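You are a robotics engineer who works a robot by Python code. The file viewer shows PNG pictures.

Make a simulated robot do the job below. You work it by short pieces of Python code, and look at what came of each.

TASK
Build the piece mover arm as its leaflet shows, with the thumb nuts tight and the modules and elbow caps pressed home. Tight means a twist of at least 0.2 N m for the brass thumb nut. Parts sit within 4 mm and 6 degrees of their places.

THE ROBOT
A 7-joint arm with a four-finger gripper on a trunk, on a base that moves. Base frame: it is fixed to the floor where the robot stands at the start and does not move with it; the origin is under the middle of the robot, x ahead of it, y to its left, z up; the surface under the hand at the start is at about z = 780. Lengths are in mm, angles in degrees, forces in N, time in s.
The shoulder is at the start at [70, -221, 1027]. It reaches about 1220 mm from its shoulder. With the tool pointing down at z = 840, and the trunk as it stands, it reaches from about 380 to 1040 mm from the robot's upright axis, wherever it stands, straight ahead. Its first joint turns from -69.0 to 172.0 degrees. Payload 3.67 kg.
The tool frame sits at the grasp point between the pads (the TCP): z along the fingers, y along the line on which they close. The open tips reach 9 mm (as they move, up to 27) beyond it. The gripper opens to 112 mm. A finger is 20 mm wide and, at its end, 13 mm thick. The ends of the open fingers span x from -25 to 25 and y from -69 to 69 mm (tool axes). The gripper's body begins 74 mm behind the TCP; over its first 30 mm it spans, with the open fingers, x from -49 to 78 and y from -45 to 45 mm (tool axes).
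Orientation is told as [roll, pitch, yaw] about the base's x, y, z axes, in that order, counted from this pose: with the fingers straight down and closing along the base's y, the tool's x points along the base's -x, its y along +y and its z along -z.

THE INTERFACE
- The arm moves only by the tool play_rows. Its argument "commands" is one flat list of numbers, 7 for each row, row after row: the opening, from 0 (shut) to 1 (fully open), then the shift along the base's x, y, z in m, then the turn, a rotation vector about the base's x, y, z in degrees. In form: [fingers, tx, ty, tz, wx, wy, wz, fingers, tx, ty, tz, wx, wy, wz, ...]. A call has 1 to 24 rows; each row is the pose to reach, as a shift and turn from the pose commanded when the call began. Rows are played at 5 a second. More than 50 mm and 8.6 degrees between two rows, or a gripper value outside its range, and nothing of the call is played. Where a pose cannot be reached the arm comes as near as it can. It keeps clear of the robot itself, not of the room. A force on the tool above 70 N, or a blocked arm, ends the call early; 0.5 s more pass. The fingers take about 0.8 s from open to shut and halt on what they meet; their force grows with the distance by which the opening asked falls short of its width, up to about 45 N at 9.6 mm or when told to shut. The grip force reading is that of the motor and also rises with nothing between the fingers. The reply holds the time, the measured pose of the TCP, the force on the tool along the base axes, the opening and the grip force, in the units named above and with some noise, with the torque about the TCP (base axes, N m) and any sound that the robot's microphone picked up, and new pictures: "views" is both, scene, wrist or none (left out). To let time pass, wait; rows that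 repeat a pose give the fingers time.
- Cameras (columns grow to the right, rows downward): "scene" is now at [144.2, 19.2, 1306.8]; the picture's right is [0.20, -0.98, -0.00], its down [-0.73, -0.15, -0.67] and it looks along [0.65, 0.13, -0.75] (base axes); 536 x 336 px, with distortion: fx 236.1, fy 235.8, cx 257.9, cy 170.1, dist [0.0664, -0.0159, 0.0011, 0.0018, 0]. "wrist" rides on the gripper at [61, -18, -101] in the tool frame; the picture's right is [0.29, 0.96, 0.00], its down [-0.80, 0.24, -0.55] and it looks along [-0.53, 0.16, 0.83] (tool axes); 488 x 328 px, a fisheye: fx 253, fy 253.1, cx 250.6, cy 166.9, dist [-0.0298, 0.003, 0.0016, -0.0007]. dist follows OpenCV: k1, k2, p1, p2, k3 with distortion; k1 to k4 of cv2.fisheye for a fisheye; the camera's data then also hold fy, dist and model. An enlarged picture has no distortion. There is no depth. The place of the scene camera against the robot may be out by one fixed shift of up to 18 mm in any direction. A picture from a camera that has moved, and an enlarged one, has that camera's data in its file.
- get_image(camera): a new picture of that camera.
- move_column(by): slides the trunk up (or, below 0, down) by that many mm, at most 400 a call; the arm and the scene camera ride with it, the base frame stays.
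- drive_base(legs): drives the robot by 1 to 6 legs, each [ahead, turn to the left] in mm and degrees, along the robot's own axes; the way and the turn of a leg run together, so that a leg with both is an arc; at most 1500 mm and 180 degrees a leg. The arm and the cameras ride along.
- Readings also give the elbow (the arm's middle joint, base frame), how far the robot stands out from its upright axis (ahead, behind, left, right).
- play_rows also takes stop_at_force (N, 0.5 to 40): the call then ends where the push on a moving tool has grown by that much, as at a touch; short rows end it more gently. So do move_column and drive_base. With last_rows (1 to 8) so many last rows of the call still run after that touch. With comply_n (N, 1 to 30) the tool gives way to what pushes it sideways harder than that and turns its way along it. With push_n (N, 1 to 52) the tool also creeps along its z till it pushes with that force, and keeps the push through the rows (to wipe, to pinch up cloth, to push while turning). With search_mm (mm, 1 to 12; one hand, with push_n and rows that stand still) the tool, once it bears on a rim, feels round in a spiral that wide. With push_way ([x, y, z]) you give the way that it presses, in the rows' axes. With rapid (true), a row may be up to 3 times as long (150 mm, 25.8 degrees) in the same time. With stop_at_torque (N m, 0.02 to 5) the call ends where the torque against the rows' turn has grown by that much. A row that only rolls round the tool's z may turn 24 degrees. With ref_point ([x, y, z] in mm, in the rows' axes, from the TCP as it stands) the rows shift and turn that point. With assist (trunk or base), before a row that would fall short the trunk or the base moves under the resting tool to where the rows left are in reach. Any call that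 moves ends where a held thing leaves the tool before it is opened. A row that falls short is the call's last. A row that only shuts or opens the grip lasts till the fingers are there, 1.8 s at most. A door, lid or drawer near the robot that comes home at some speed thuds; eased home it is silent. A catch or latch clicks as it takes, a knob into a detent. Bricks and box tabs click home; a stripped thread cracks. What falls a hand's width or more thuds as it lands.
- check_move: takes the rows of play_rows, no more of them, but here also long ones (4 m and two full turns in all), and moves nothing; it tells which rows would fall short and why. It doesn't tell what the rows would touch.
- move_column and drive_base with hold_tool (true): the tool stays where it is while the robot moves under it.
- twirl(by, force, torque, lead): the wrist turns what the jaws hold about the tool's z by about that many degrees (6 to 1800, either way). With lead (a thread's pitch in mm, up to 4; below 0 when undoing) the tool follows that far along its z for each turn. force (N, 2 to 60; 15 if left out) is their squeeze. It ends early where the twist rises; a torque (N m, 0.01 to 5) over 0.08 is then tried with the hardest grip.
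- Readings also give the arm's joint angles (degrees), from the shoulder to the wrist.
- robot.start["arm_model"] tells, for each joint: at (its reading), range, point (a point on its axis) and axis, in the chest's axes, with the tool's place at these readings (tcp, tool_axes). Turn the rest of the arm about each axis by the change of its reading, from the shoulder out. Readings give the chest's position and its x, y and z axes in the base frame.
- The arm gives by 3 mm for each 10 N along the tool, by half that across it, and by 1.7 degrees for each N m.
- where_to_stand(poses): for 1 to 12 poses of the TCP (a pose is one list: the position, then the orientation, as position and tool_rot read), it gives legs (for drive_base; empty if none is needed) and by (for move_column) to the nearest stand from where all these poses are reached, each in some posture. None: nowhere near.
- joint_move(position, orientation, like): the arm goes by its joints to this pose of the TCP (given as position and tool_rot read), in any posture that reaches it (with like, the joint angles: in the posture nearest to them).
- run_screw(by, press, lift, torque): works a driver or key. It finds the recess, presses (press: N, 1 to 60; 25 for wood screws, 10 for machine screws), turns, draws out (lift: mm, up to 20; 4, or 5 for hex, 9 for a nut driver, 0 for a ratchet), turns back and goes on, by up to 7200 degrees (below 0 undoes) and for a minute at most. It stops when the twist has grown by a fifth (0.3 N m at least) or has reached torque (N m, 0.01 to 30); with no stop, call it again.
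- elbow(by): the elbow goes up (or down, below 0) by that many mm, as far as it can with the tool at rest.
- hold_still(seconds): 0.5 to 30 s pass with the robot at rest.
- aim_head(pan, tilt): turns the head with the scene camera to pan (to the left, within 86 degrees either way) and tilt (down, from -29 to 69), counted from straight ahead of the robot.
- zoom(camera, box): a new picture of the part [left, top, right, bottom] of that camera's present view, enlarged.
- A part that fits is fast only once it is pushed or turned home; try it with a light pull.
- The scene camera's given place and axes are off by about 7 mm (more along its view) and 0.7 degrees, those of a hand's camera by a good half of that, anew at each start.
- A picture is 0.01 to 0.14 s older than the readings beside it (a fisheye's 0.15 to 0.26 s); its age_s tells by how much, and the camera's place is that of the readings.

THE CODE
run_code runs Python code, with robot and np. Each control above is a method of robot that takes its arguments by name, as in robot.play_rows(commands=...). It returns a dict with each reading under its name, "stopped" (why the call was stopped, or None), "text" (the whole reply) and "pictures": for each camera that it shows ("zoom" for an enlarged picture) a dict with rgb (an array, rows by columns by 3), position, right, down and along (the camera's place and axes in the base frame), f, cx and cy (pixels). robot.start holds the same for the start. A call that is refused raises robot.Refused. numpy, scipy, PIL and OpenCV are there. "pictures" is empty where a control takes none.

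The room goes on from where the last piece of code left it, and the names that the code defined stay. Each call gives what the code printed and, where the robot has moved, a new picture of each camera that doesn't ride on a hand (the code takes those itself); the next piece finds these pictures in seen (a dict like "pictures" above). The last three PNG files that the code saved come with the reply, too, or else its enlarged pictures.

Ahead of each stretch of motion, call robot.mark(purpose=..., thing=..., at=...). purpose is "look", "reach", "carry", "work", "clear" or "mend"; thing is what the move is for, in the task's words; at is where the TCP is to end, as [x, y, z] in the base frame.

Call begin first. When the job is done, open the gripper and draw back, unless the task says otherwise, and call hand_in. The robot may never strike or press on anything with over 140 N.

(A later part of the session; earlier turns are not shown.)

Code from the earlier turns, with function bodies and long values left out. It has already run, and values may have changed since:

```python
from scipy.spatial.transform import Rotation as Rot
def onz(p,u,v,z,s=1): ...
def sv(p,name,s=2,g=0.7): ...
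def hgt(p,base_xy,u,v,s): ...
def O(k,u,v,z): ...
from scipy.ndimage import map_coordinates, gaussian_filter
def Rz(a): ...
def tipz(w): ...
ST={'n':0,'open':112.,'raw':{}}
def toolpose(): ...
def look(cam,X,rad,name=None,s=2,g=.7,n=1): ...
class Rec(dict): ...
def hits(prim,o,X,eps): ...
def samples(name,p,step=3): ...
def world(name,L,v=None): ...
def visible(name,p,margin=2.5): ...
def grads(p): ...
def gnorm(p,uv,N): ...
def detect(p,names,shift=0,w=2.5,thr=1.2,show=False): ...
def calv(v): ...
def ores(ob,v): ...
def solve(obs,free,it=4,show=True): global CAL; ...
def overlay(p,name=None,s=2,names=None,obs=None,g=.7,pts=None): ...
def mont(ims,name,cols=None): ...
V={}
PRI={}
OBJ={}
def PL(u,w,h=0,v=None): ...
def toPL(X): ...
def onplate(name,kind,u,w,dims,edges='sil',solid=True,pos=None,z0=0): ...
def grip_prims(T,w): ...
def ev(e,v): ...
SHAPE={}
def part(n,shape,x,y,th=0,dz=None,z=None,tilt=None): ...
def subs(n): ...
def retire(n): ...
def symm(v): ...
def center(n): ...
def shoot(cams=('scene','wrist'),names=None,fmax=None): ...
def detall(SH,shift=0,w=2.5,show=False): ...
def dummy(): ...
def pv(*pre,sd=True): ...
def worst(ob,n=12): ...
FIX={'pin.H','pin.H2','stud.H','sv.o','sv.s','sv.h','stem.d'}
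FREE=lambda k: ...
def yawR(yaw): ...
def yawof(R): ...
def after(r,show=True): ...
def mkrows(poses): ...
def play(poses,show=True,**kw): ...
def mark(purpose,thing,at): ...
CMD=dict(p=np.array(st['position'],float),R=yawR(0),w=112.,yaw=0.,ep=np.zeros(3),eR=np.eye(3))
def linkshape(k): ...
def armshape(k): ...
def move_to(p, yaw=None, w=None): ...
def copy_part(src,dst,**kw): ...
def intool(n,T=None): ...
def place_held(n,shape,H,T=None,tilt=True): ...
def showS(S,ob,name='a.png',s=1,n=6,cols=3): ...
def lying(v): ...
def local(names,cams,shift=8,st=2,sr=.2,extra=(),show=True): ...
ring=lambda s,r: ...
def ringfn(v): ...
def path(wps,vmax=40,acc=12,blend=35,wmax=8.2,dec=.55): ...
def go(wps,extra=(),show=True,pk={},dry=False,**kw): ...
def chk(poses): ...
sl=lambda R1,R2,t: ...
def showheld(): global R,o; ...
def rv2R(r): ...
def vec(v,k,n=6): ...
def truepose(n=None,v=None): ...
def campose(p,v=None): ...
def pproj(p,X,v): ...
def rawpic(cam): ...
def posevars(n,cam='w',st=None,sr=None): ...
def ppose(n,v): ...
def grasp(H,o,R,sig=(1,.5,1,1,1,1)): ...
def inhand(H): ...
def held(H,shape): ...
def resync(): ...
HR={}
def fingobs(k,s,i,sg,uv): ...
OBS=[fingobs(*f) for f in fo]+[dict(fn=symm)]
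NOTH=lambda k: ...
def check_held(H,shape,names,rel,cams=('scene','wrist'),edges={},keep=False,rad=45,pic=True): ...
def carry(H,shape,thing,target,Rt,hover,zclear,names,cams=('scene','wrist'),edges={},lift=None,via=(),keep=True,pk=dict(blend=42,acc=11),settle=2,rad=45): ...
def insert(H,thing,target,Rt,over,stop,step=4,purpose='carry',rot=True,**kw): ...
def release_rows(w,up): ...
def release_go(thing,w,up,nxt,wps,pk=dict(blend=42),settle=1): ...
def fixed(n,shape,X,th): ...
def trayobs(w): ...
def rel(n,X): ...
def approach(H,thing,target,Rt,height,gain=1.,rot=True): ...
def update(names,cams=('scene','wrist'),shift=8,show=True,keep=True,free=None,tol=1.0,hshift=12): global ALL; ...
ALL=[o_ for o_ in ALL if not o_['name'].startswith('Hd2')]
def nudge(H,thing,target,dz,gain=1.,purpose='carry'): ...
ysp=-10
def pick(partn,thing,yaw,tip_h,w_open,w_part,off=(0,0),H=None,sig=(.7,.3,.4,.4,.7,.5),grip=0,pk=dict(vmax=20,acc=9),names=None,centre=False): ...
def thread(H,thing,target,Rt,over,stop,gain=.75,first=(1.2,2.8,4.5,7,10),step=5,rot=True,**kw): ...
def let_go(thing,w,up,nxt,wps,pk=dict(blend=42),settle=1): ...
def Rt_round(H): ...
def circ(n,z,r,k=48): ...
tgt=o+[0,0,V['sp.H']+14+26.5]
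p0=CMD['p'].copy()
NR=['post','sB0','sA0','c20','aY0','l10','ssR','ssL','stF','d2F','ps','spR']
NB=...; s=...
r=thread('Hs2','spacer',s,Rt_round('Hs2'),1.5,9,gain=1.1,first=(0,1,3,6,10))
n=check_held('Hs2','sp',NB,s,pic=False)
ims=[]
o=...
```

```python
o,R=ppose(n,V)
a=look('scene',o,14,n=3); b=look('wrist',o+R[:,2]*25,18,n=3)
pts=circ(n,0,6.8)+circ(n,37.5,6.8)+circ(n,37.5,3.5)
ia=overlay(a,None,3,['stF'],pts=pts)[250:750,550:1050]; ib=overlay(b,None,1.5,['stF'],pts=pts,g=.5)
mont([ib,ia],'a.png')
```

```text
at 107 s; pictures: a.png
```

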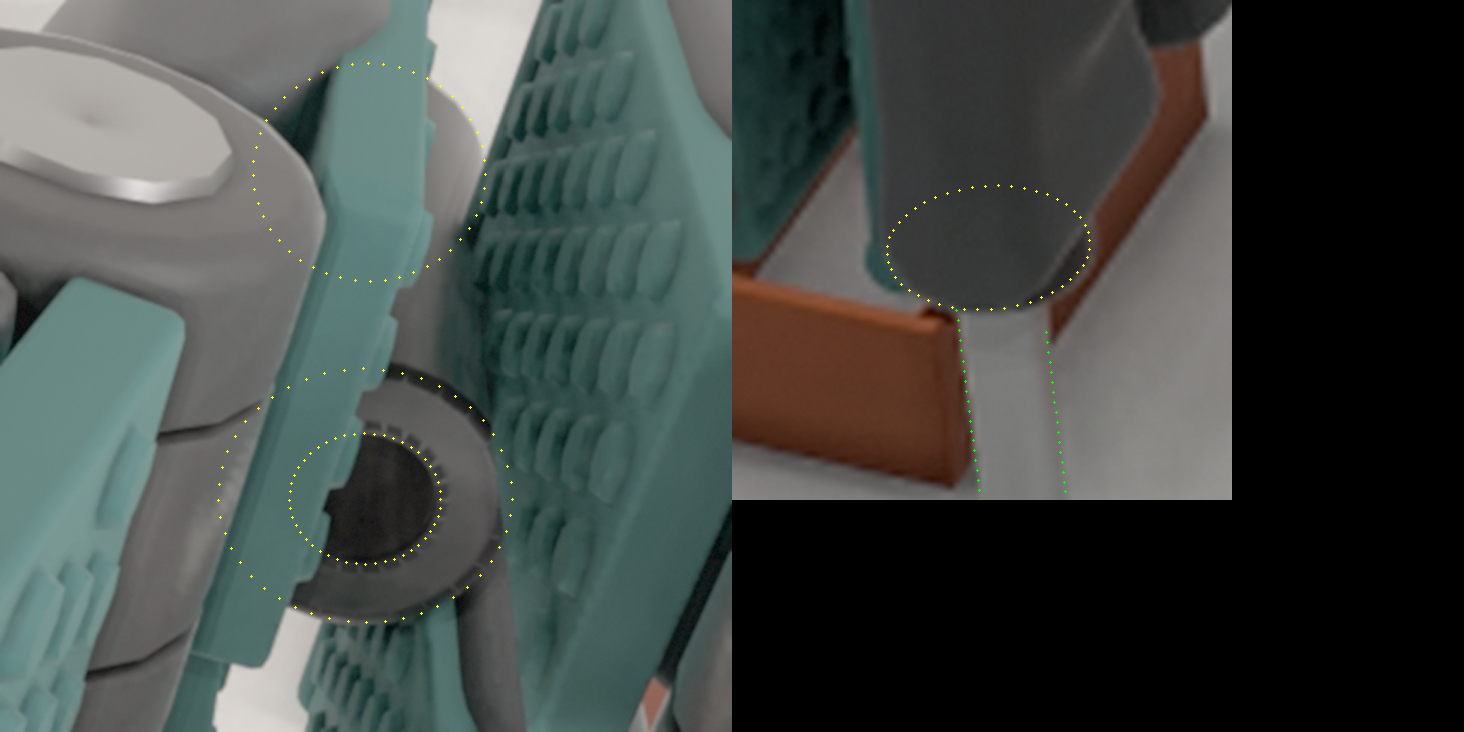

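```python
mark('carry','spacer',truepose()[0]-[0,0,40])
r=robot.play_rows(commands=[0,0,0,0,0,0,0]*2,push_n=8,search_mm=1.5); after(r)
n=check_held('Hs2','sp',NB,s,pic=False); dummy()
```

```text
t 117.7 pos [726.7, 241.1, 830.4] rot [0.0, 0.2, -6.4] F [-3.8, -1.4, 3.6] Tq [0.0, 0.04, -0.01] open 7.4 gf 44.9 j7 -97.8 chestz 1023.2 | stopped in row 2: it sank and bears again, or is held from two sides; the commanded pose is now the measured one ['mean force: [2.21, 0.96, 3.87]', "joints allow a turn about the tool's z of: [290.0, -70.0]", 'the tool went since the first touch: [1.1, 0.4, 0.0]', 'stopped in row 2: it sank and bears again, or is held from two sides; the commanded pose is now the measured one']
e 0.18 true [727.52 241.24 830.61] part-target (plate axes) [0.36 0.62 0.46] axis [0.01 0.   1.  ] yaw 10.47
at 118 s; pictures: scene, z.png
```

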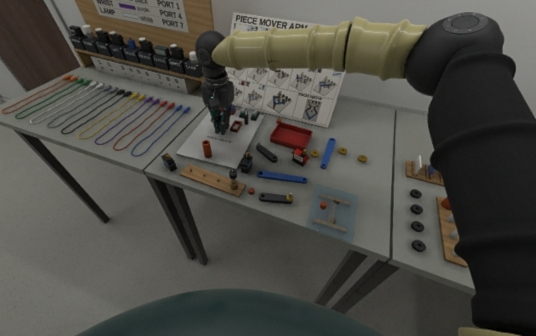

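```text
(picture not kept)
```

```python
fixed('spF','sp',s,0); resync()
o,R=ppose('sA0',V); yA=V['sA0.th']-180; tgt=o+R@[4,0,0]+[0,0,56+12+26.7]; p0=CMD['p'].copy()
r=let_go('spacer',20,0,'servo',[(p0+[0,0,74],None,22),(np.r_[tgt[:2],903],yA-1,29),(tgt,yA,29)],pk=dict(blend=[30,22]))
V.update({'sv.s':7.5,'sv.h':55,'sv.a':45,'sv.o':10,'sv.z':40})
SHAPE['sv']=[('b','box',(0,0,0),('sv.L','sv.W','sv.H'),'sil'),('t','box',(0,0,28.5),(52,17,2.5),''),('c','cyl',('sv.o',0,'sv.H'),(13,4),''),('s','box',('sv.o',0,'sv.z'),('sv.s','sv.s',lambda v:v['sv.h']-v['sv.z']),'',True,'sv.a')]
for k in('sA0','sB0'): part(k,'sv',V[k+'.x'],V[k+'.y'],V[k+'.th'])
NR=['post','sB0','sA0','stem1','c20','aY0','l10','ssR','ssL','spF','d2F','ps','spR','spL','plate']
S,ob=update(NR); print(toPL(ppose('spF',V)[0]))
def boxpts(k):
    c,R,S=OBJ[k]['fn'](V); t=np.linspace(-1,1,9); L=[(a,b,z) for a in t for b in(-1,1) for z in(0,1)]+[(b,a,z) for a in t for b in(-1,1) for z in(0,1)]+[(a,b,z) for a in(-1,1) for b in(-1,1) for z in np.linspace(0,1,12)]
    return world(k,np.array(L,float))
b=look('wrist',o+R@[10,0,45],18,n=2); ob_=ppose('sB0',V); a=look('scene',ob_[0]+ob_[1]@[10,0,45],18,n=2)
mont([overlay(b,None,1.3,[],pts=boxpts('sA0:s')),overlay(a,None,1.7,[],pts=boxpts('sB0:s'))],'a.png')
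```

```text
t 122.2 pos [554.5, 348.5, 871.2] rot [0.1, -0.1, 53.5] F [0.4, 0.1, -0.2] Tq [-0.01, -0.01, -0.04] open 29.2 gf 0.1 j7 -137.5 chestz 1023.3 | None ["joints allow a turn about the tool's z of: [260.0, -30.0]"]
   rows 17 at [554.97 347.79 871.76] err [ 0.3   0.97 -1.24] [ 0.11  0.04 -0.37] chest [1.0, 0.4, 1023.3]
mean|e| 0.21 views s/w 18 ['post', 'sA0:b', 'ssR', 'ssL', 'spF:b', 'ps', 'spL:b', 'plate', 'plate'] true [555.23 347.71 873.27] cmd [554.67 346.82 873.  ]
[('0.61', 'spR:h', 'scene', 50, 7), ('0.53', 'sA0:b', 'wrist', 50, 130), ('0.48', 'spL:b', 'wrist', 50, 63)]
[-5.26  0.3   0.28]
at 122 s; pictures: scene, a.png
```

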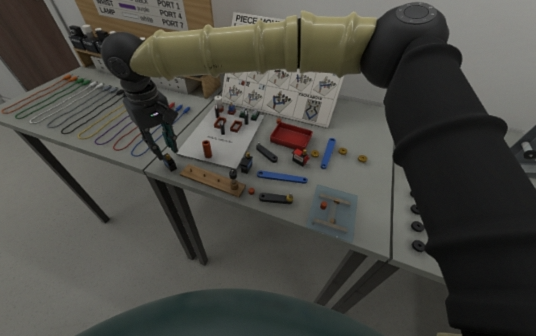

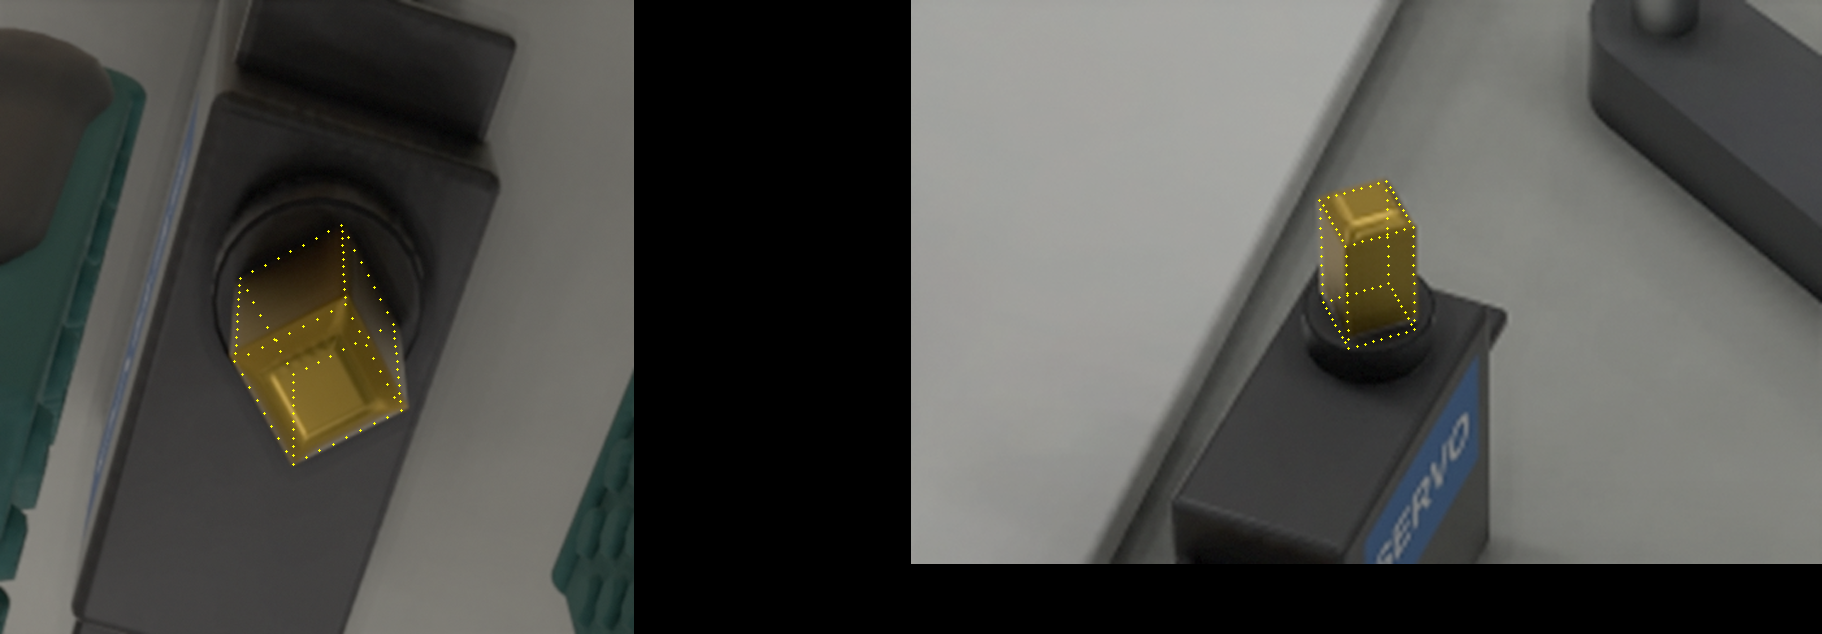

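```python
KG={'k':1.}
def resync(k=None):
    k=1. if k is None else k
    o,R=truepose(); CMD.update(p=CMD['p']+k*(o-CMD['p']),R=sl(CMD['R'],R,k))
def pick(partn,thing,yaw,tip_h,w_open,w_part,off=(0,0),H=None,sig=(.7,.3,.4,.4,.7,.5),grip=0,pk=dict(vmax=20,acc=9),names=None,centre=False,k=.4):
    resync(k); o,R=ppose(partn,V); G=o+R@np.r_[off,0]+[0,0,tip_h+tipz(w_part)]
    mark('reach',thing,G); h=CMD['p'][2]-G[2]
    r=go([(G+[0,0,h*.55],yaw,w_open),(G,yaw,w_open)],extra=[grip],pk=pk,show=False); print('open',r['opening'],'gf',r['gripper_force'],'F',r['contact_force'],r['stopped'])
    retire(partn); n=ST['n']
    if names: update(names,keep=False,show=False,free=lambda k:k.startswith('wp%d_'%n) or k.startswith('sp%d_'%n))
    G,Rg=truepose(); Ho=Rg.T@(o-G); Hr=Rg.T@R; print('in hand',Ho,'true-cmd',G-CMD['p'])
    th=np.degrees(np.arctan2(Hr[1,0],Hr[0,0])); sq=round(th/90)*90
    if centre: Ho[:2]=0; Hr=Rz(th)@np.diag([1.,-1,-1])
    else:
        c=Ho+Hr@np.r_[off,0]; Hr=Rz(sq)@np.diag([1.,-1,-1]); c[1]=0; Ho=c-Hr@np.r_[off,0]
    grasp(H,Ho,Hr,sig); resync(.25); return r
r=pick('sA0','servo',V['sA0.th']-180,18,28,19.3,off=(4,0),H='HsA',names=['post','ssR','ssL','spF','ps','spL','plate'])
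if abs(r['opening']-19.5)<2:
    s=PL(V['ssL.u'],V['ssL.v']); Rt=Rz(V['pth']+180); NB=['ps','pumpF','vs','valveF','d1F','d2F','ds1','ds2','ssL','ssR','spR','spL','spF','post','plate']
    n=carry('HsA','sv','servo',s,Rt,20,905,NB,pk=dict(blend=[32,26],acc=11),settle=1,keep=False,rad=45); print('cmd',CMD['p'])
```

```text
open 20.0 gf 44.7 F [0.6, -0.5, 1.1] None
in hand [-4.76  0.71 42.65] true-cmd [ 0.13 -1.16 -1.86]
t 128.1 pos [771.2, 265.8, 850.0] rot [0.1, -0.2, -6.3] F [0.4, 0.4, -0.2] Tq [-0.02, 0.01, 0.01] open 20.0 gf 44.6 j7 -103.0 chestz 1023.3 | None ["joints allow a turn about the tool's z of: [290.0, -70.0]"]
   rows 18 at [771.   265.41 850.06] err [ 1.55 -0.57  0.23] [-0.03 -0.19  0.01] chest [1.0, 0.3, 1023.3]
e 0.37 true [771.4  265.86 849.58] part-target (plate axes) [ 4.17  0.57 19.2 ] axis [-0.01 -0.    1.  ] yaw 179.96
HsA_0=-6.81(0.06)  HsA_1=0.52(0.15)  HsA_2=43.21(0.25)  HsA_3=-0.25(0.23)  HsA_4=-0.48(0.48)  HsA_5=0.14(0.29)
cmd [769.46 265.98 849.84]
at 128 s; pictures: scene, a.png
```

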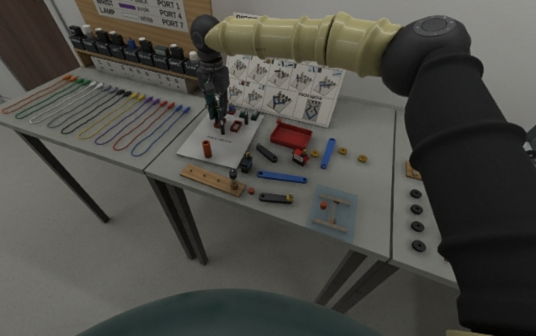

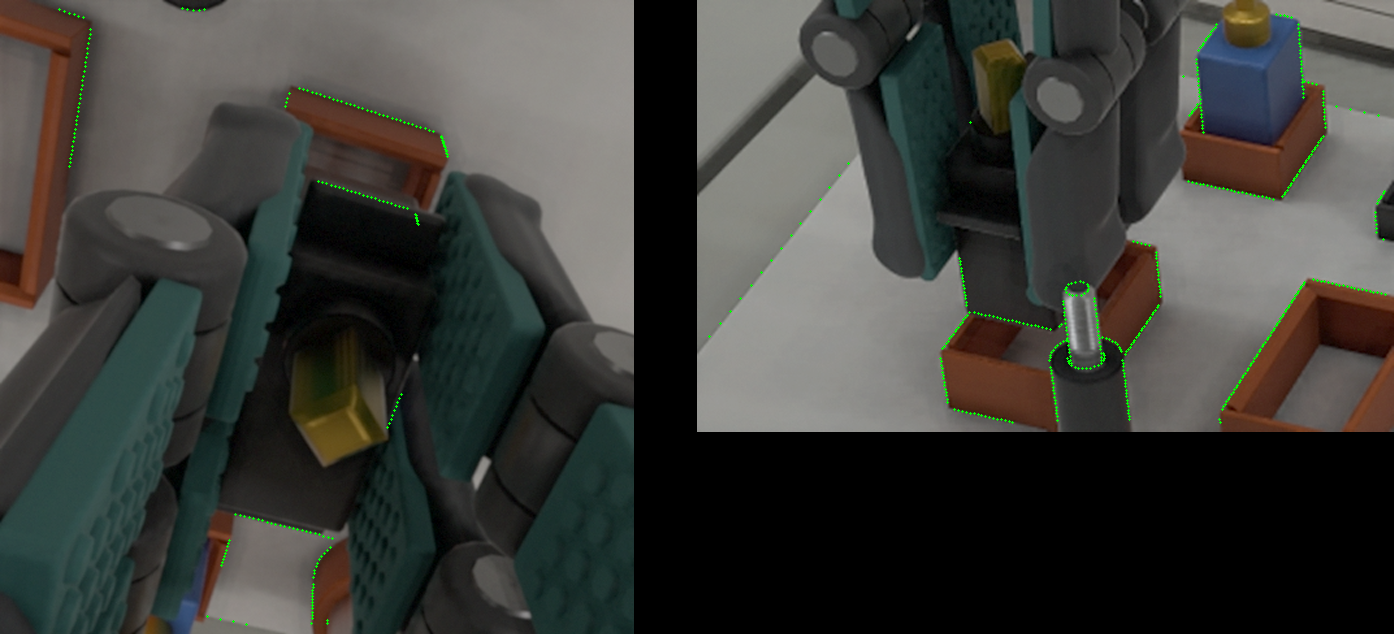

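```python
src=open('lib.py').read()
a0=src.index('def samples'); a1=src.index('def world')
sm=src[a0:a1].replace("if 'sil' in E and 'long' not in E and vis[i]!=vis[(i+1)%4]","if ('sil' in E or 'vert' in E) and 'long' not in E and vis[i]!=vis[(i+1)%4]").replace("if 'long' in E and i%2==0: continue","if 'long' in E and i%2==0: continue\n            if 'ends' in E and i%2==1: continue")
exec(sm)
V.update({'ear.L':52,'ear.W':18,'ear.z':28.5,'ear.H':2.5,'sv.h':53.6,'sv.z':41})
SHAPE['sv']=[('b','box',(0,0,0),('sv.L','sv.W','sv.H'),'sil'),('t','box',(0,0,'ear.z'),('ear.L','ear.W','ear.H'),'sil ends'),('c','cyl',('sv.o',0,'sv.H'),(13,4.3),''),('s','box',('sv.o',0,'sv.z'),('sv.s','sv.s',lambda v:v['sv.h']-v['sv.z']),'vert',True,'sv.a')]
for k in('sA0','sB0'): part(k,'sv',V[k+'.x'],V[k+'.y'],V[k+'.th'])
pics={id(o_['p']):(o_['p'],o_['name'][:3]) for o_ in ALL if o_['name'] in('sA0:b','sB0:b')}
pics=[(p,k) for p,k in pics.values() if p['pose'] in(0,31,38,43,50)]
FIX-= {'sv.o','sv.s'}; FIX|={'sv.z','sv.h','ear.H','ear.W','tip.H','tip.D'}
for w in(6,4,3,2):
    eo=sum([detect(p,[k+':t',k+':s'],0,w) for p,k in pics],[]); solve(eo,['ear.L','ear.z','sv.o','sv.s','sv.a'],5)
pv('ear','sv'); retire('sA0')
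mont([overlay(p,None,1,[k+':t',k+':s'],eo) for p,k in pics if p['pose'] in(0,50)][:4],'b.png',4)
grasp('HsA',np.array([-4.76,0,42.65]),HR['HsA'],(.7,.3,.4,.4,.7,.5))
n=check_held('HsA','sv',NB,s)
```

```text
fit: mean |e| 1.15 px over 582
fit: mean |e| 0.58 px over 544
fit: mean |e| 0.48 px over 544
fit: mean |e| 0.35 px over 538
sv.L=38.98(0.07)  sv.W=19.32(0.03)  sv.H=36.38(0.07)  sv.o=10.06(0.03)  sv.s=8.05(0.01)  sv.a=47.25(0.35)  ear.L=51.40(0.03)  ear.z=27.80(0.02)
e 0.35 true [771.49 265.83 849.64] part-target (plate axes) [ 1.71 -0.02 20.36] axis [ 0.01 -0.    1.  ] yaw 180.34
HsA_0=-4.33(0.07)  HsA_1=-0.06(0.09)  HsA_2=42.10(0.08)  HsA_3=-0.11(0.09)  HsA_4=0.73(0.08)  HsA_5=-0.26(0.21)
at 128 s; pictures: a.png
```

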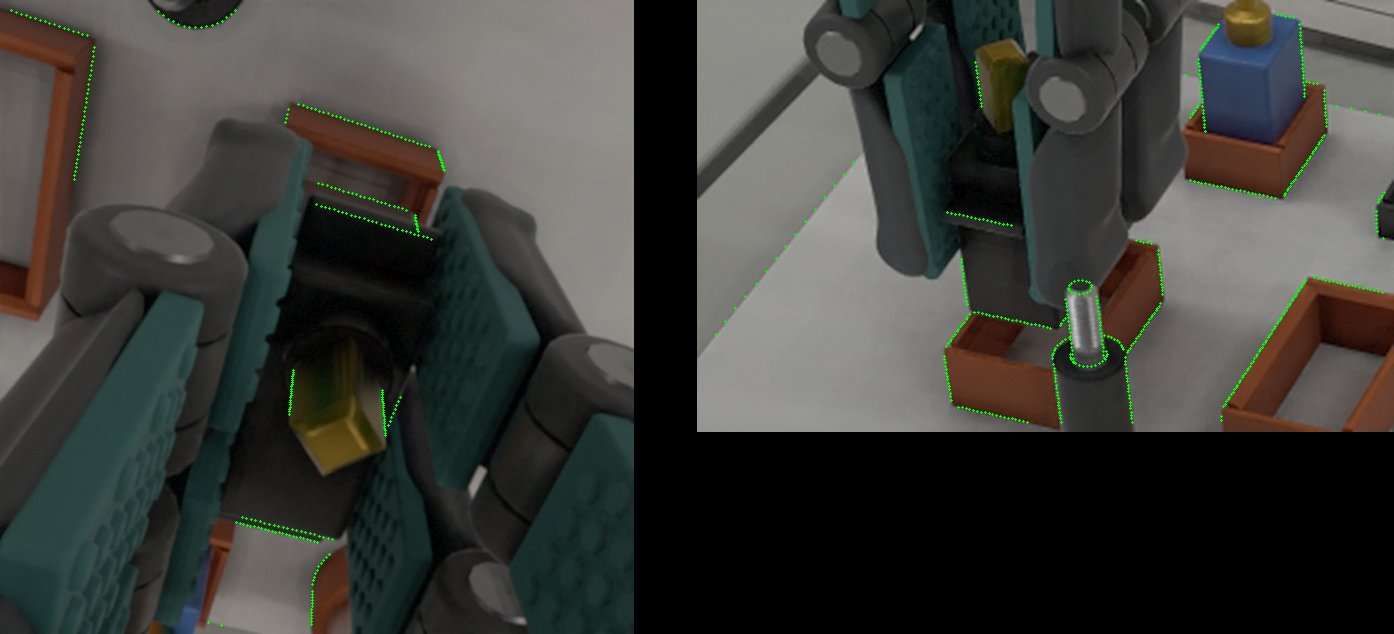

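```python
r=after(robot.hold_still(seconds=1.0))
n=check_held('HsA','sv',NB,s,pic=False); print(CMD['p']); dummy()
```

```text
t 129.1 pos [771.1, 265.8, 850.0] rot [0.1, -0.2, -6.3] F [-0.1, -0.4, -0.3] Tq [-0.01, 0.02, 0.0] open 20.0 gf 45.2 j7 -103.0 chestz 1023.3 | None ['mean force: [-0.07, -0.17, -0.63]']
e 0.39 true [771.37 266.02 849.23] part-target (plate axes) [ 1.55  0.12 19.9 ] axis [ 0.01 -0.    1.  ] yaw 180.46
HsA_0=-4.28(0.07)  HsA_1=-0.08(0.09)  HsA_2=42.14(0.08)  HsA_3=-0.09(0.09)  HsA_4=0.79(0.09)  HsA_5=-0.36(0.21)
[769.46 265.98 849.84]
at 129 s; pictures: scene, z.png
```

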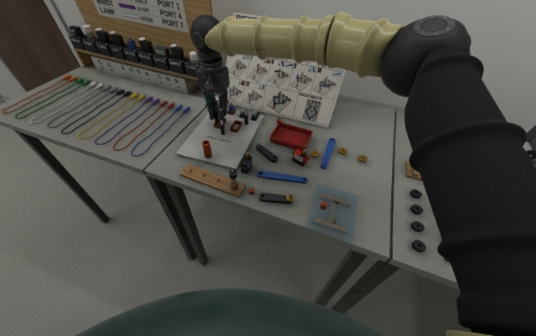

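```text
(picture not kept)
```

```python
r=thread('HsA','servo',s,Rt,4,12,gain=.6,first=(1.5,3.5,6,9,12))
n=check_held('HsA','sv',NB,s,pic=False); dummy()
```

```text
t 130.8 pos [768.2, 267.8, 830.0] rot [0.1, -0.3, -7.0] F [1.3, 0.5, 10.0] Tq [-0.02, 0.14, 0.01] open 20.0 gf 44.5 j7 -102.0 chestz 1024.5 | None ["joints allow a turn about the tool's z of: [290.0, -70.0]"]
e 0.35 true [769.76 266.29 829.29] part-target (plate axes) [ 1.66  0.63 -1.4 ] axis [-0.02 -0.01  1.  ] yaw 180.13
HsA_0=-5.77(0.12)  HsA_1=0.30(0.12)  HsA_2=43.55(0.11)  HsA_3=-0.45(0.15)  HsA_4=-0.87(0.14)  HsA_5=-0.45(0.21)
at 131 s; pictures: scene, z.png
```

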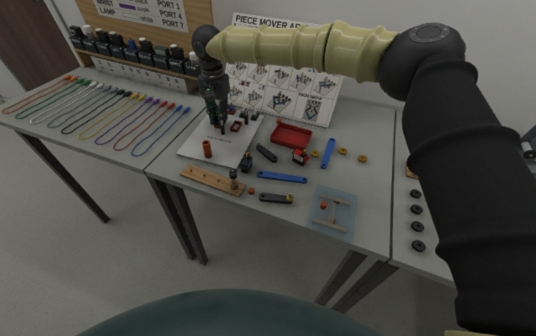

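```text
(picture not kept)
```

```python
fixed('sL','sv',s,V['pth']+180)
o,R=ppose('sB0',V); yB=V['sB0.th']; tgt=o+R@[4,0,0]+[0,0,56+12+26.7]; p0=CMD['p'].copy()
r=release_go('servo',27,4,'servo',[(p0+[0,0,78],None,27),(np.r_[tgt[:2],903],yB,29),(tgt,yB,29)],pk=dict(blend=[28,22]))
NR=['post','sB0','stem1','c20','aY0','aP0','l10','ssR','ssL','spF','d2F','ps','spR','spL','plate','n10']
S,ob=update(NR+['sL']); print(toPL(ppose('sL',V)[0]),V['sL.th']-V['pth'])
r=pick('sB0','servo',V['sB0.th'],19,28,19.3,off=(4,0),H='HsB',names=['post','ssR','spF','stem1','c20','aY0','aP0','l10','plate'])
if abs(r['opening']-19.5)<2:
    s=PL(V['ssR.u'],V['ssR.v']); Rt=Rz(V['pth']+180); NB=['ps','pumpF','vs','valveF','d1F','d2F','ds1','ds2','ssL','ssR','sL','spR','spL','spF','post','plate','stem1','aP0','l10']
    Ho,Hr=inhand('HsB'); Rd=Rt@Hr.T; print(yawof(CMD['R']),yawof(Rd),Rot.from_matrix(Rd@CMD['R'].T).as_rotvec(degrees=True))
    Gd=s-Rd@Ho; p0=CMD['p'].copy(); y0=yawof(CMD['R']); y1=V['pth']-180
    ps=go([(p0+[0,0,85],y0-25,0),(np.r_[Gd[:2],908],y1+4,0),(Gd+[0,0,20],y1,0)],pk=dict(blend=[32,26],acc=11),dry=True); print(len(ps))
dummy()
```

```text
t 134.9 pos [597.9, 126.9, 874.3] rot [0.1, 0.3, -10.8] F [0.3, -0.5, 0.6] Tq [0.0, 0.02, 0.0] open 27.9 gf 0.0 j7 -81.0 chestz 1023.6 | None ["joints allow a turn about the tool's z of: [290.0, -90.0]"]
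   rows 15 at [598.3  128.18 871.87] err [-2.09  0.18 -1.11] [ 0.22  0.29 -0.11] chest [0.6, -1.3, 1023.6]
mean|e| 0.27 views s/w 17 ['post', 'sB0:b', 'aP0:e1', 'l10:e1', 'plate', 'plate', 'plate', 'n10:b'] true [598.76 127.85 873.93] cmd [600.39 128.   872.98]
[('0.80', 'plate', 'wrist', 56, 13), ('0.74', 'spF:h', 'scene', 56, 6), ('0.70', 'l10:e1', 'wrist', 56, 51)]
[39.39 30.7   0.27] 179.49433692403312
open 20.6 gf 45.3 F [0.9, -0.6, 1.4] None
in hand [ 4.37 -0.06 43.26] true-cmd [ 0.51 -0.15 -2.24]
-10.6194209539929 173.41129427595996 [  -0.07    0.06 -175.97]
26
at 137 s; pictures: scene, z.png
```

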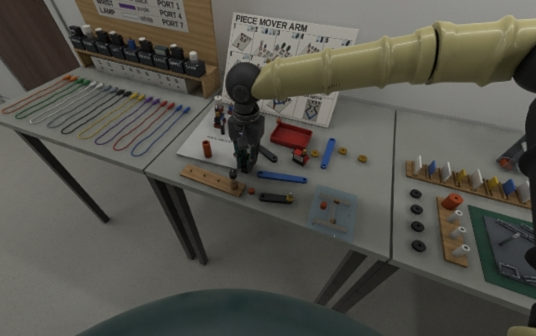

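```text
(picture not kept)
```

```python
wps=[(p0+[0,0,88],y0-52,0),(np.r_[Gd[:2],910],y1+6,0),(Gd+[0,0,20],y1,0)]; pk=dict(blend=[32,26],acc=13,dec=.7)
ps=go(wps,pk=pk,dry=True); print(len(ps)); print(np.array([np.r_[toPL(p),yawof(R)] for p,R,w in ps])[[0,1,2,-6,-5,-4,-3,-2,-1]])
mark('carry','servo',Gd)
if len(ps)<=24:
    r=go(wps,pk=pk)
    if not r['stopped']: n=check_held('HsB','sv',NB,s); print(CMD['p'])
```

```text
26
[[-118.28 -126.34   39.62  -12.8 ]
 [-118.28 -126.34   47.83  -17.64]
 [-118.28 -126.34   60.41  -25.08]
 [  22.4   -37.24  121.01 -171.76]
 [  29.33  -32.85  115.4  -177.69]
 [  33.29  -30.34  105.59  178.26]
 [  34.05  -29.86   86.43  175.74]
 [  34.05  -29.86   69.66  174.06]
 [  34.05  -29.86   63.25  173.41]]
at 137 s; pictures: none, as the robot has not moved
```

```python
def go(wps,extra=(),show=True,pk={},dry=False,**kw):
    for alt in({},{'vmax':47,'acc':15,'wmax':8.5,'dec':.65}):
        poses,y=path(wps,**{**pk,**alt}); poses+=[(poses[-1][0],poses[-1][1],poses[-1][2] if w is None else w) for w in extra]
        if len(poses)<=24: break
    if dry: return poses
    N=len(poses)
    while poses:
        k=len(poses) if len(poses)<=24 else min(24,len(poses)-24)
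        r=play(poses[:k],show and k==len(poses),**kw); poses=poses[k:]
        if r['stopped']: print(r['stopped']); break
    CMD['yaw']=y if not r['stopped'] else yawof(CMD['R'])+360*round((y-yawof(CMD['R']))/360)
    return r
r=go(wps,pk=pk)
if not r['stopped']: n=check_held('HsB','sv',NB,s); print(CMD['p'])
```

```text
t 142.8 pos [762.6, 208.9, 851.2] rot [0.0, 0.4, 173.7] F [0.0, -0.3, -0.3] Tq [0.02, 0.06, -0.01] open 20.6 gf 44.4 j7 70.4 chestz 1023.6 | None ["joints allow a turn about the tool's z of: [120.0, -250.0]"]
e 0.33 true [762.86 208.33 851.8 ] part-target (plate axes) [ 0.78  2.   21.07] axis [-0.01  0.01  1.  ] yaw 181.01
HsB_0=5.14(0.05)  HsB_1=-0.24(0.08)  HsB_2=43.61(0.08)  HsB_3=0.02(0.11)  HsB_4=0.23(0.07)  HsB_5=-0.83(0.12)
[762.85 206.33 850.39]
at 143 s; pictures: scene, a.png
```

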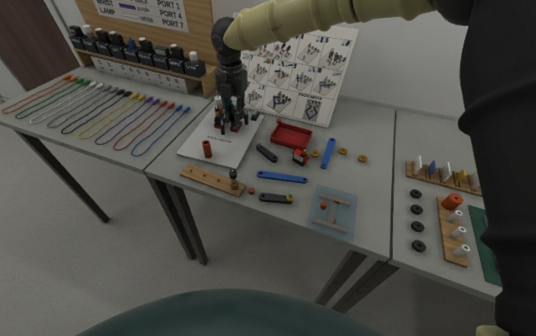

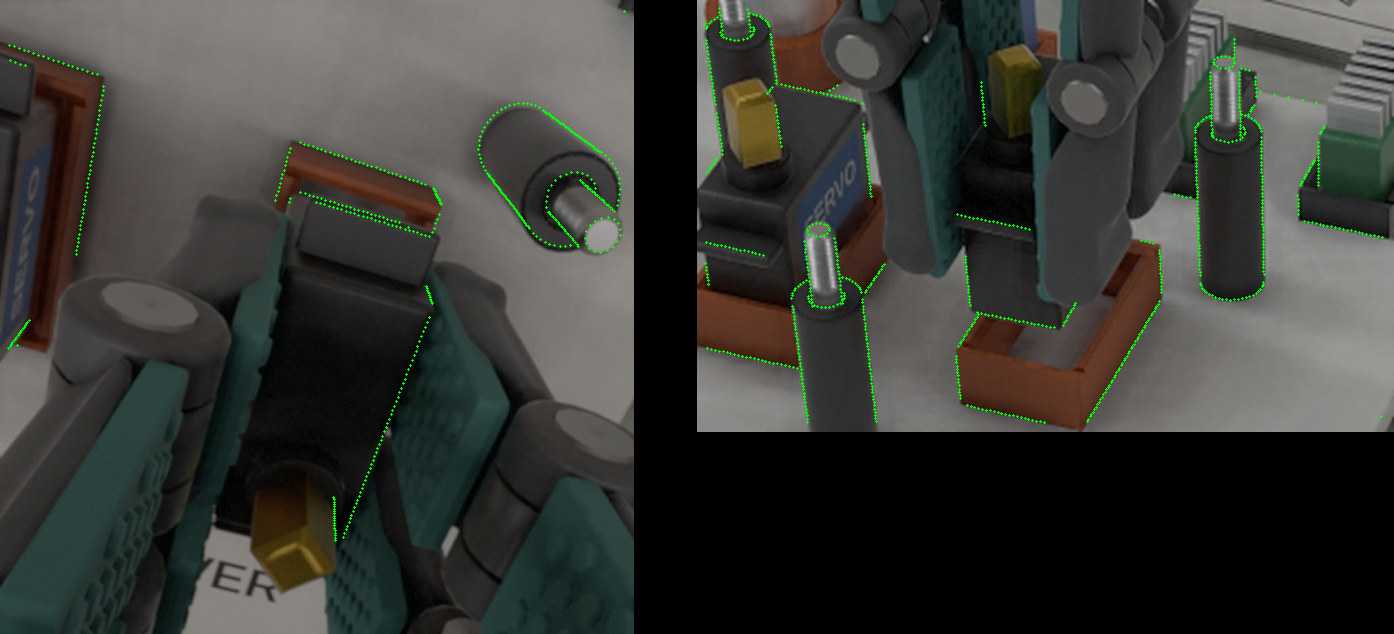

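```python
grasp('HsB',np.array([4.6,-.1,43.3]),HR['HsB'],(.3,.3,.3,.3,.3,.3))
r=thread('HsB','servo',s,Rt,4,12,gain=.55,first=(1.5,3.5,6,9,12))
def where(H,names,target):
    n=ST['n']; update(names,keep=False,show=False,free=lambda k:k.startswith('wp%d_'%n) or k.startswith('sp%d_'%n)); o,R=truepose(); Ho,Hr=inhand(H); Rp_=R@Hr
    print('true',o,'part-target',Rz(V['pth']).T@(o+R@Ho-target),'yaw %.2f'%(np.degrees(np.arctan2(Rp_[1,0],Rp_[0,0]))-V['pth']),'axis',Rp_[:,2])
where('HsB',NB,s); dummy()
```

```text
t 145.2 pos [761.6, 205.4, 831.3] rot [-0.4, 0.3, 173.2] F [0.5, 0.5, 2.1] Tq [0.01, -0.03, 0.0] open 20.6 gf 44.9 j7 71.2 chestz 1023.5 | stopped in row 8: the force on the tool changed by as much as was asked; the commanded pose now lies on the row's line, as far along as the tool got ["joints allow a turn about the tool's z of: [120.0, -250.0]", "stopped in row 8: the force on the tool changed by as much as was asked; the commanded pose now lies on the row's line, as far along as the tool got"]
true [762.45 205.91 831.  ] part-target [-0.09 -0.25  0.56] yaw 179.73 axis [-0. -0.  1.]
at 145 s; pictures: scene, z.png
```

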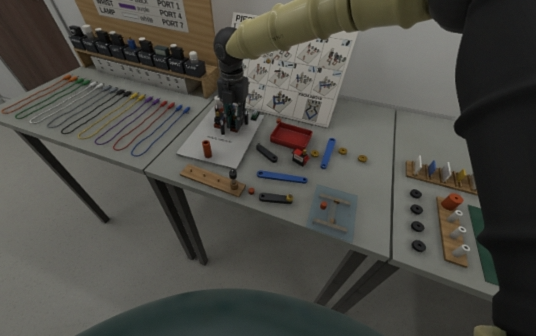

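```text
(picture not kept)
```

```python
fixed('sR','sv',s,V['pth']+180)
for z in(792,797,802):
    h=[O('r2',*q,z) for q in[(668,163),(533,708),(1105,573)]]; print(z,np.linalg.norm(h[0]-h[1]),np.linalg.norm((h[0]+h[1])/2-h[2]))
q=look('scene',[490,-110,797],72,n=3); sv(q,'a.png',2.5,.8); TPq=q
```

```text
792 109.66902194658735 77.96466076799749
797 108.59260649316306 77.19942766769204
802 107.51619103973887 76.43419456738665
at 145 s; pictures: a.png
```

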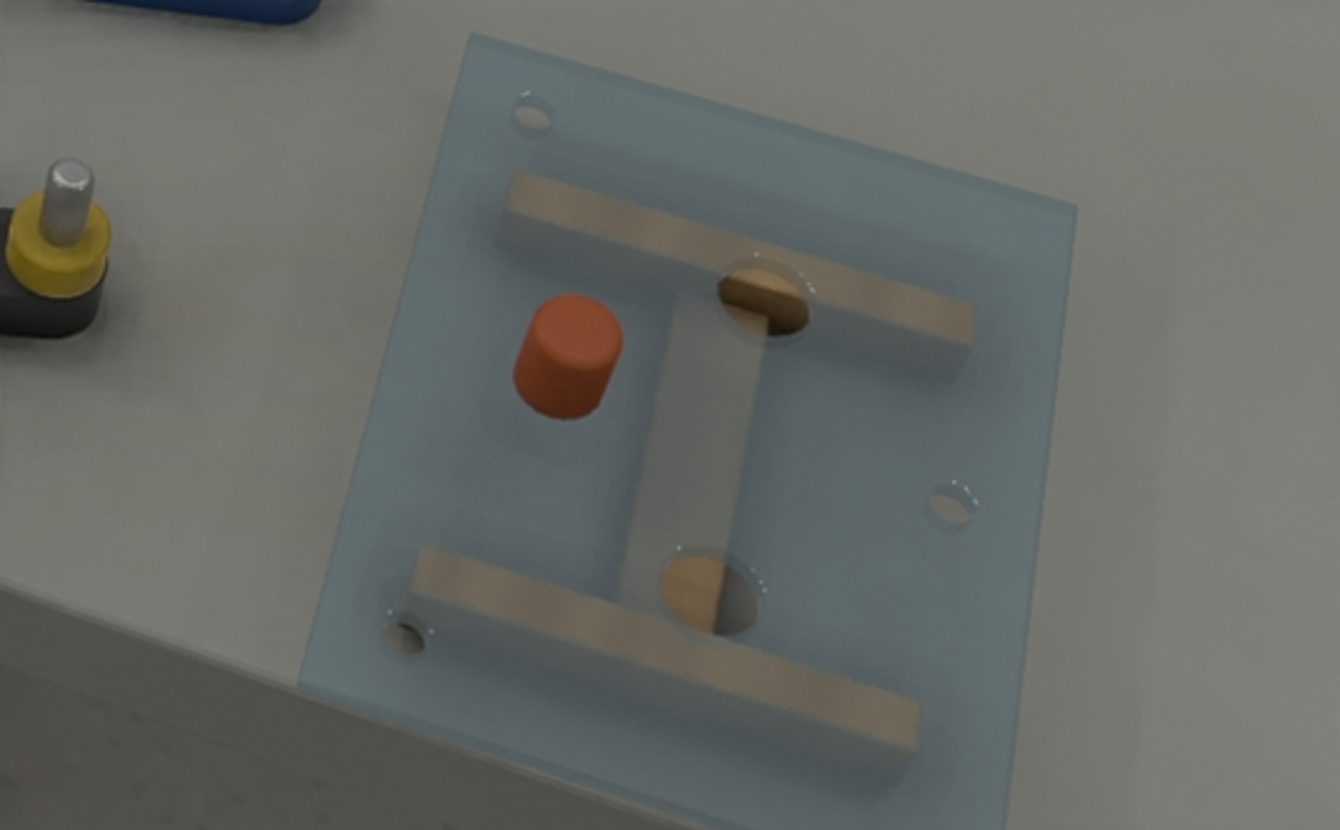

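```python
q=TPq; G_=lambda u,v,z:onz(q,u,v,z,2.5)
h=np.array([G_(*p,790.5) for p in[(533,114),(406,634),(951,505)]]); print(np.linalg.norm(h[0]-h[1]),np.linalg.norm((h[0]+h[1])/2-h[2]))
ud=(h[0]+h[1])/2-h[2]; th=np.degrees(np.arctan2(ud[1],ud[0])); th2=np.degrees(np.arctan2(*(h[1]-h[0])[1::-1]))-90; print(th,th2); th=(th+th2%360)/2
o=h.mean(0)-Rz(th)@[(72.45*2-5.87)/3,0,0]
loc=lambda X:Rz(th).T@(X-o)
print('big',loc(G_(765,300,790.5)),loc(G_(711,594,790.5)),'corners',loc(G_(472,33,792.5)),loc(G_(1078,206,792.5)),loc(G_(298,688,788.5)))
kb=G_(559,375,792.5); print('knob',loc(kb),hgt(q,kb,577,330,2.5))
V.update({'tp.u':30,'tp.L':106,'tp.W':136,'tp.H':4,'kn.u':52,'kn.D':15,'kn.H':16,'tp.d':8,'tp.D':16.5,'tp.uh':28.4})
c0,c1=loc(G_(472,33,792.5)),loc(G_(1078,206,792.5)); V['tp.u']=(c0[0]+c1[0])/2; V['tp.L']=abs(c0[0]-c1[0]); V['tp.W']=abs(c0[1]+c1[1]); V['kn.u']=loc(kb)[0]; V['kn.H']=hgt(q,kb,577,330,2.5)[2]-792.5
SHAPE['tp']=[('b','box',('tp.u',0,0),('tp.L','tp.W','tp.H'),'sil',False),('k','cyl',('kn.u',0,'tp.H'),('kn.D','kn.H'),'sil')]
part('tp0','tp',o[0],o[1],th,z=788.5); PRI['tp0.z']=(788.5,1); PRI['tp.H']=(4,.5)
def tpholes(n):
    o,R=ppose(n,V); P_=[]
    for u,w,d in[(V['stL.u'],V['stL.v'],8),(V['stR.u'],V['stR.v'],8),(V['stF.u'],0,8),(28.4,30,16.5),(28.4,-30,16.5)]:
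        P_+=[o+R@[u+d/2*np.cos(t),w+d/2*np.sin(t),z] for t in np.linspace(0,2*np.pi,16,endpoint=False) for z in(0,V['tp.H'])]
    return P_
overlay(q,'a.png',2,subs('tp0'),pts=tpholes('tp0'),g=.8)
kn=ppose('tp0',V)[0]+Rz(th)@[V['kn.u'],0,0]; print(kn,th)
```

```text
110.23220511078294 78.27142562751692
80.74140777425079 80.84654324740958
big [ 28.27 -29.74   0.  ] [28.29 30.59  0.  ] corners [ 86.23 -67.76   2.  ] [-19.49 -67.59   2.  ] [86.18 69.3  -2.  ]
knob [58.56 -0.57  2.  ] [497.16 -92.05 805.81]
[496.61 -91.9  788.5 ] 80.7939755108302
at 145 s; pictures: a.png
```

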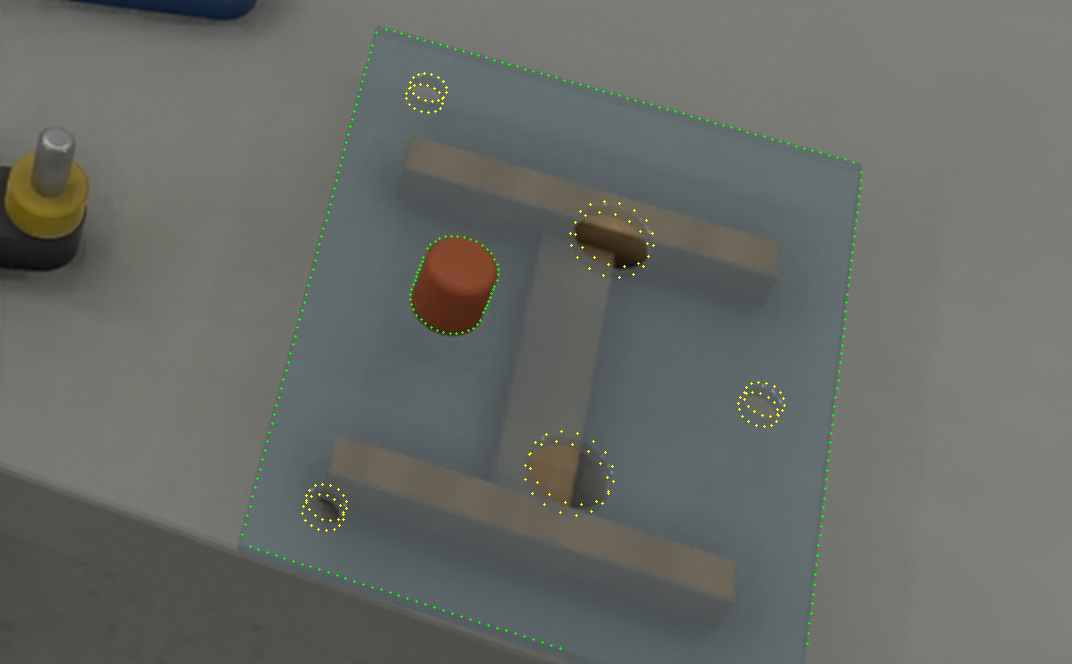

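```python
resync(); CMD['yaw']=-186.7; p0=CMD['p'].copy(); yT=th-180; tgt=np.r_[kn[:2],792.5+14+14+26.5]
r=let_go('servo',27,0,'top plate',[(p0+[0,0,76],-183,27),(np.r_[tgt[:2],895],yT-1,25),(tgt,yT,24)],pk=dict(blend=[28,28]))
NR=['post','stem1','c20','aY0','aP0','l10','l20','n10','n20','n30','ssR','spF','d2F','spR','plate']
S,ob=update(NR+['tp0','sR','sL']); print(toPL(ppose('sR',V)[0]),V['sR.th']-V['pth'],toPL(ppose('sL',V)[0])); pv('tp','kn')
o,R=ppose('tp0',V); b=look('wrist',o+R@[50,0,5],85,n=2); overlay(b,'a.png',2,subs('tp0'),pts=tpholes('tp0'),g=.8)
```

```text
t 150.2 pos [495.8, -92.5, 845.1] rot [-0.2, -0.2, -98.8] F [0.1, 0.4, 0.7] Tq [0.02, 0.0, 0.0] open 24.3 gf 0.1 j7 4.1 chestz 1023.6 | None ["joints allow a turn about the tool's z of: [220.0, -180.0]"]
mean|e| 0.27 views s/w 20 ['l20:e1', 'n10:b', 'n20:b', 'n30:b', 'tp0:b'] true [496.63 -92.32 846.28] cmd [496.61 -91.9  847.  ]
[('0.81', 'l20:h2', 'wrist', 62, 9), ('0.76', 'n10:b', 'scene', 62, 45), ('0.74', 'n10:b', 'wrist', 62, 68)]
[ 38.67 -29.99  -0.09] 180.07771202418294 [39.06 30.48  0.34]
tp.u=33.80(5.78)  tp.L=105.50(0.20)  tp.W=135.89(0.34)  tp.H=2.90(0.37)  kn.u=58.54(5.78)  kn.D=14.59(0.19)  kn.H=13.70(0.41)  tp0.x=484.31(1.02)  tp0.y=-148.80(5.70)  tp0.th=80.73(0.09)  tp0.z=792.45(0.41)
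at 150 s; pictures: scene, a.png
```

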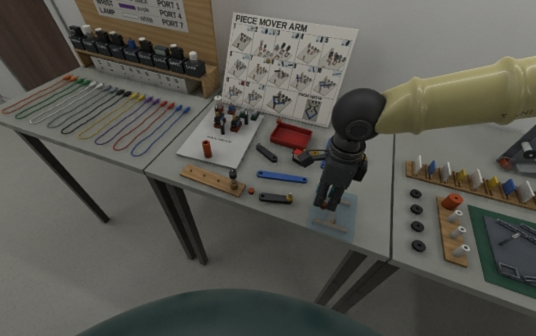

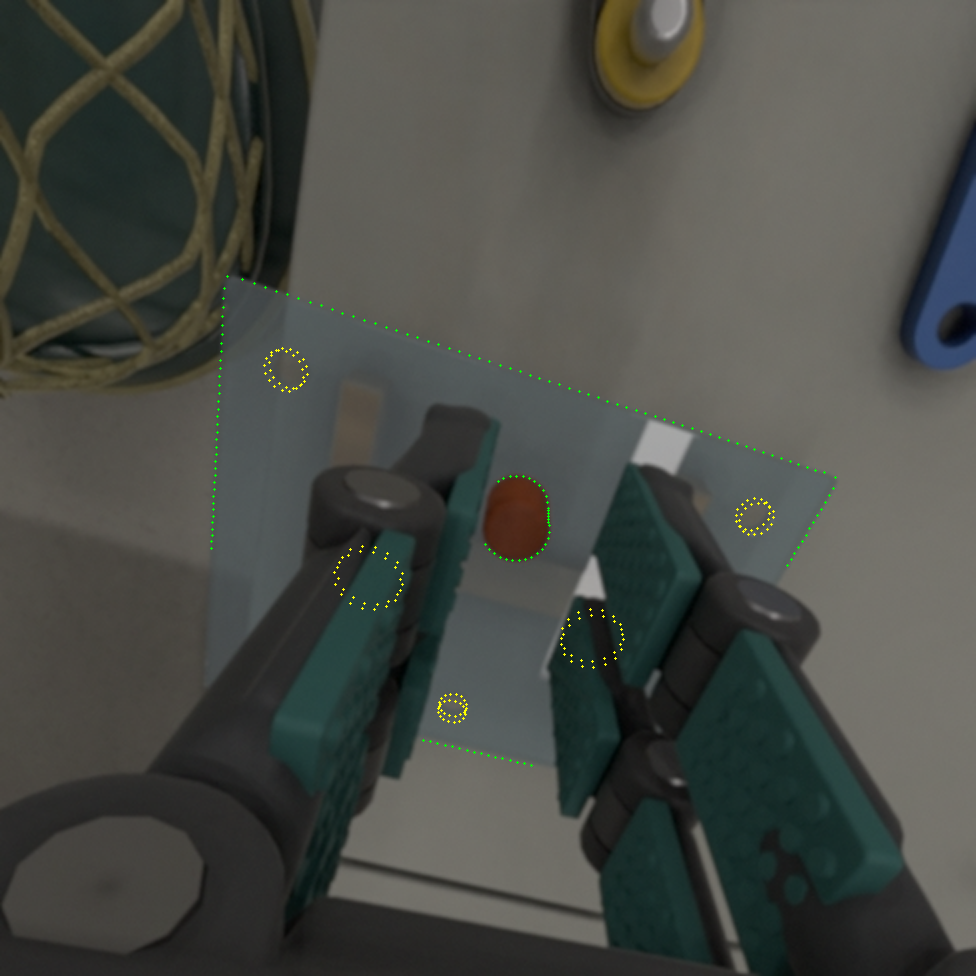

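```python
PRI['tp0.z']=(792.5,5); PRI['tp.H']=(4,.3); V['tp.d']=8
SHAPE['tp']=[('b','box',('tp.u',0,0),('tp.L','tp.W','tp.H'),'sil',False),('k','cyl',('kn.u',0,'tp.H'),('kn.D','kn.H'),'sil'),
 ('hL','cyl',(72.45,55,0),('tp.d',lambda v:v['tp.H']/2),'top',False),('hR','cyl',(72.45,-55,0),('tp.d',lambda v:v['tp.H']/2),'top',False),('hF','cyl',(-5.87,0,0),('tp.d',lambda v:v['tp.H']/2),'top',False)]
part('tp0','tp',V['tp0.x'],V['tp0.y'],V['tp0.th'],z=V['tp0.z'])
o,R=ppose('tp0',V); hs=[(look('wrist',o+R@[u,w,2],12,n=4),['tp0:'+k]) for k,u,w in(('hL',72.45,55),('hR',72.45,-55),('hF',-5.87,0))]
def stretch(p):
    I=np.asarray(p['rgb'],float); I=gaussian_filter(I,(2,2,0)); m=np.median(I,axis=(0,1)); return np.clip(128+(I-m)*6,0,255)
hs2=[({**{k:v for k,v in q.items() if k!='_g'},'rgb':stretch(q)},ks) for q,ks in hs]
ALL=[o_ for o_ in ALL if not(o_['name'].startswith('tp0'))]
Sb=[(x,['tp0:b','tp0:k']) for x in(TPq,b)]+[(look('wrist',o+R@[58,0,10],20,n=2),['tp0:k'])]
posevars(TPq['pose'],'s')
for w,sh in((5,12),(4,0),(3,0)):
    ob=detall(hs2,sh,w*2)+detall(Sb,0,w*.7); solve(OBS+ALL+ob,FREE,4)
pv('tp','kn'); print(V['zt']); ALL+=ob
mont([overlay(q,None,1,ks,ob,g=1) for q,ks in hs2],'a.png')
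```

```text
fit: mean |e| 0.29 px over 26297
fit: mean |e| 0.29 px over 26328
fit: mean |e| 0.29 px over 26317
tp.u=34.01(0.08)  tp.L=105.62(0.17)  tp.W=136.31(0.23)  tp.H=2.82(0.22)  kn.u=58.81(0.05)  kn.D=14.73(0.03)  kn.H=13.93(0.10)  tp.d=7.37(0.02)  tp0.x=484.49(0.41)  tp0.y=-148.87(0.35)  tp0.th=80.67(0.06)  tp0.z=793.02(0.34)
778.1555043413432
at 150 s; pictures: a.png
```

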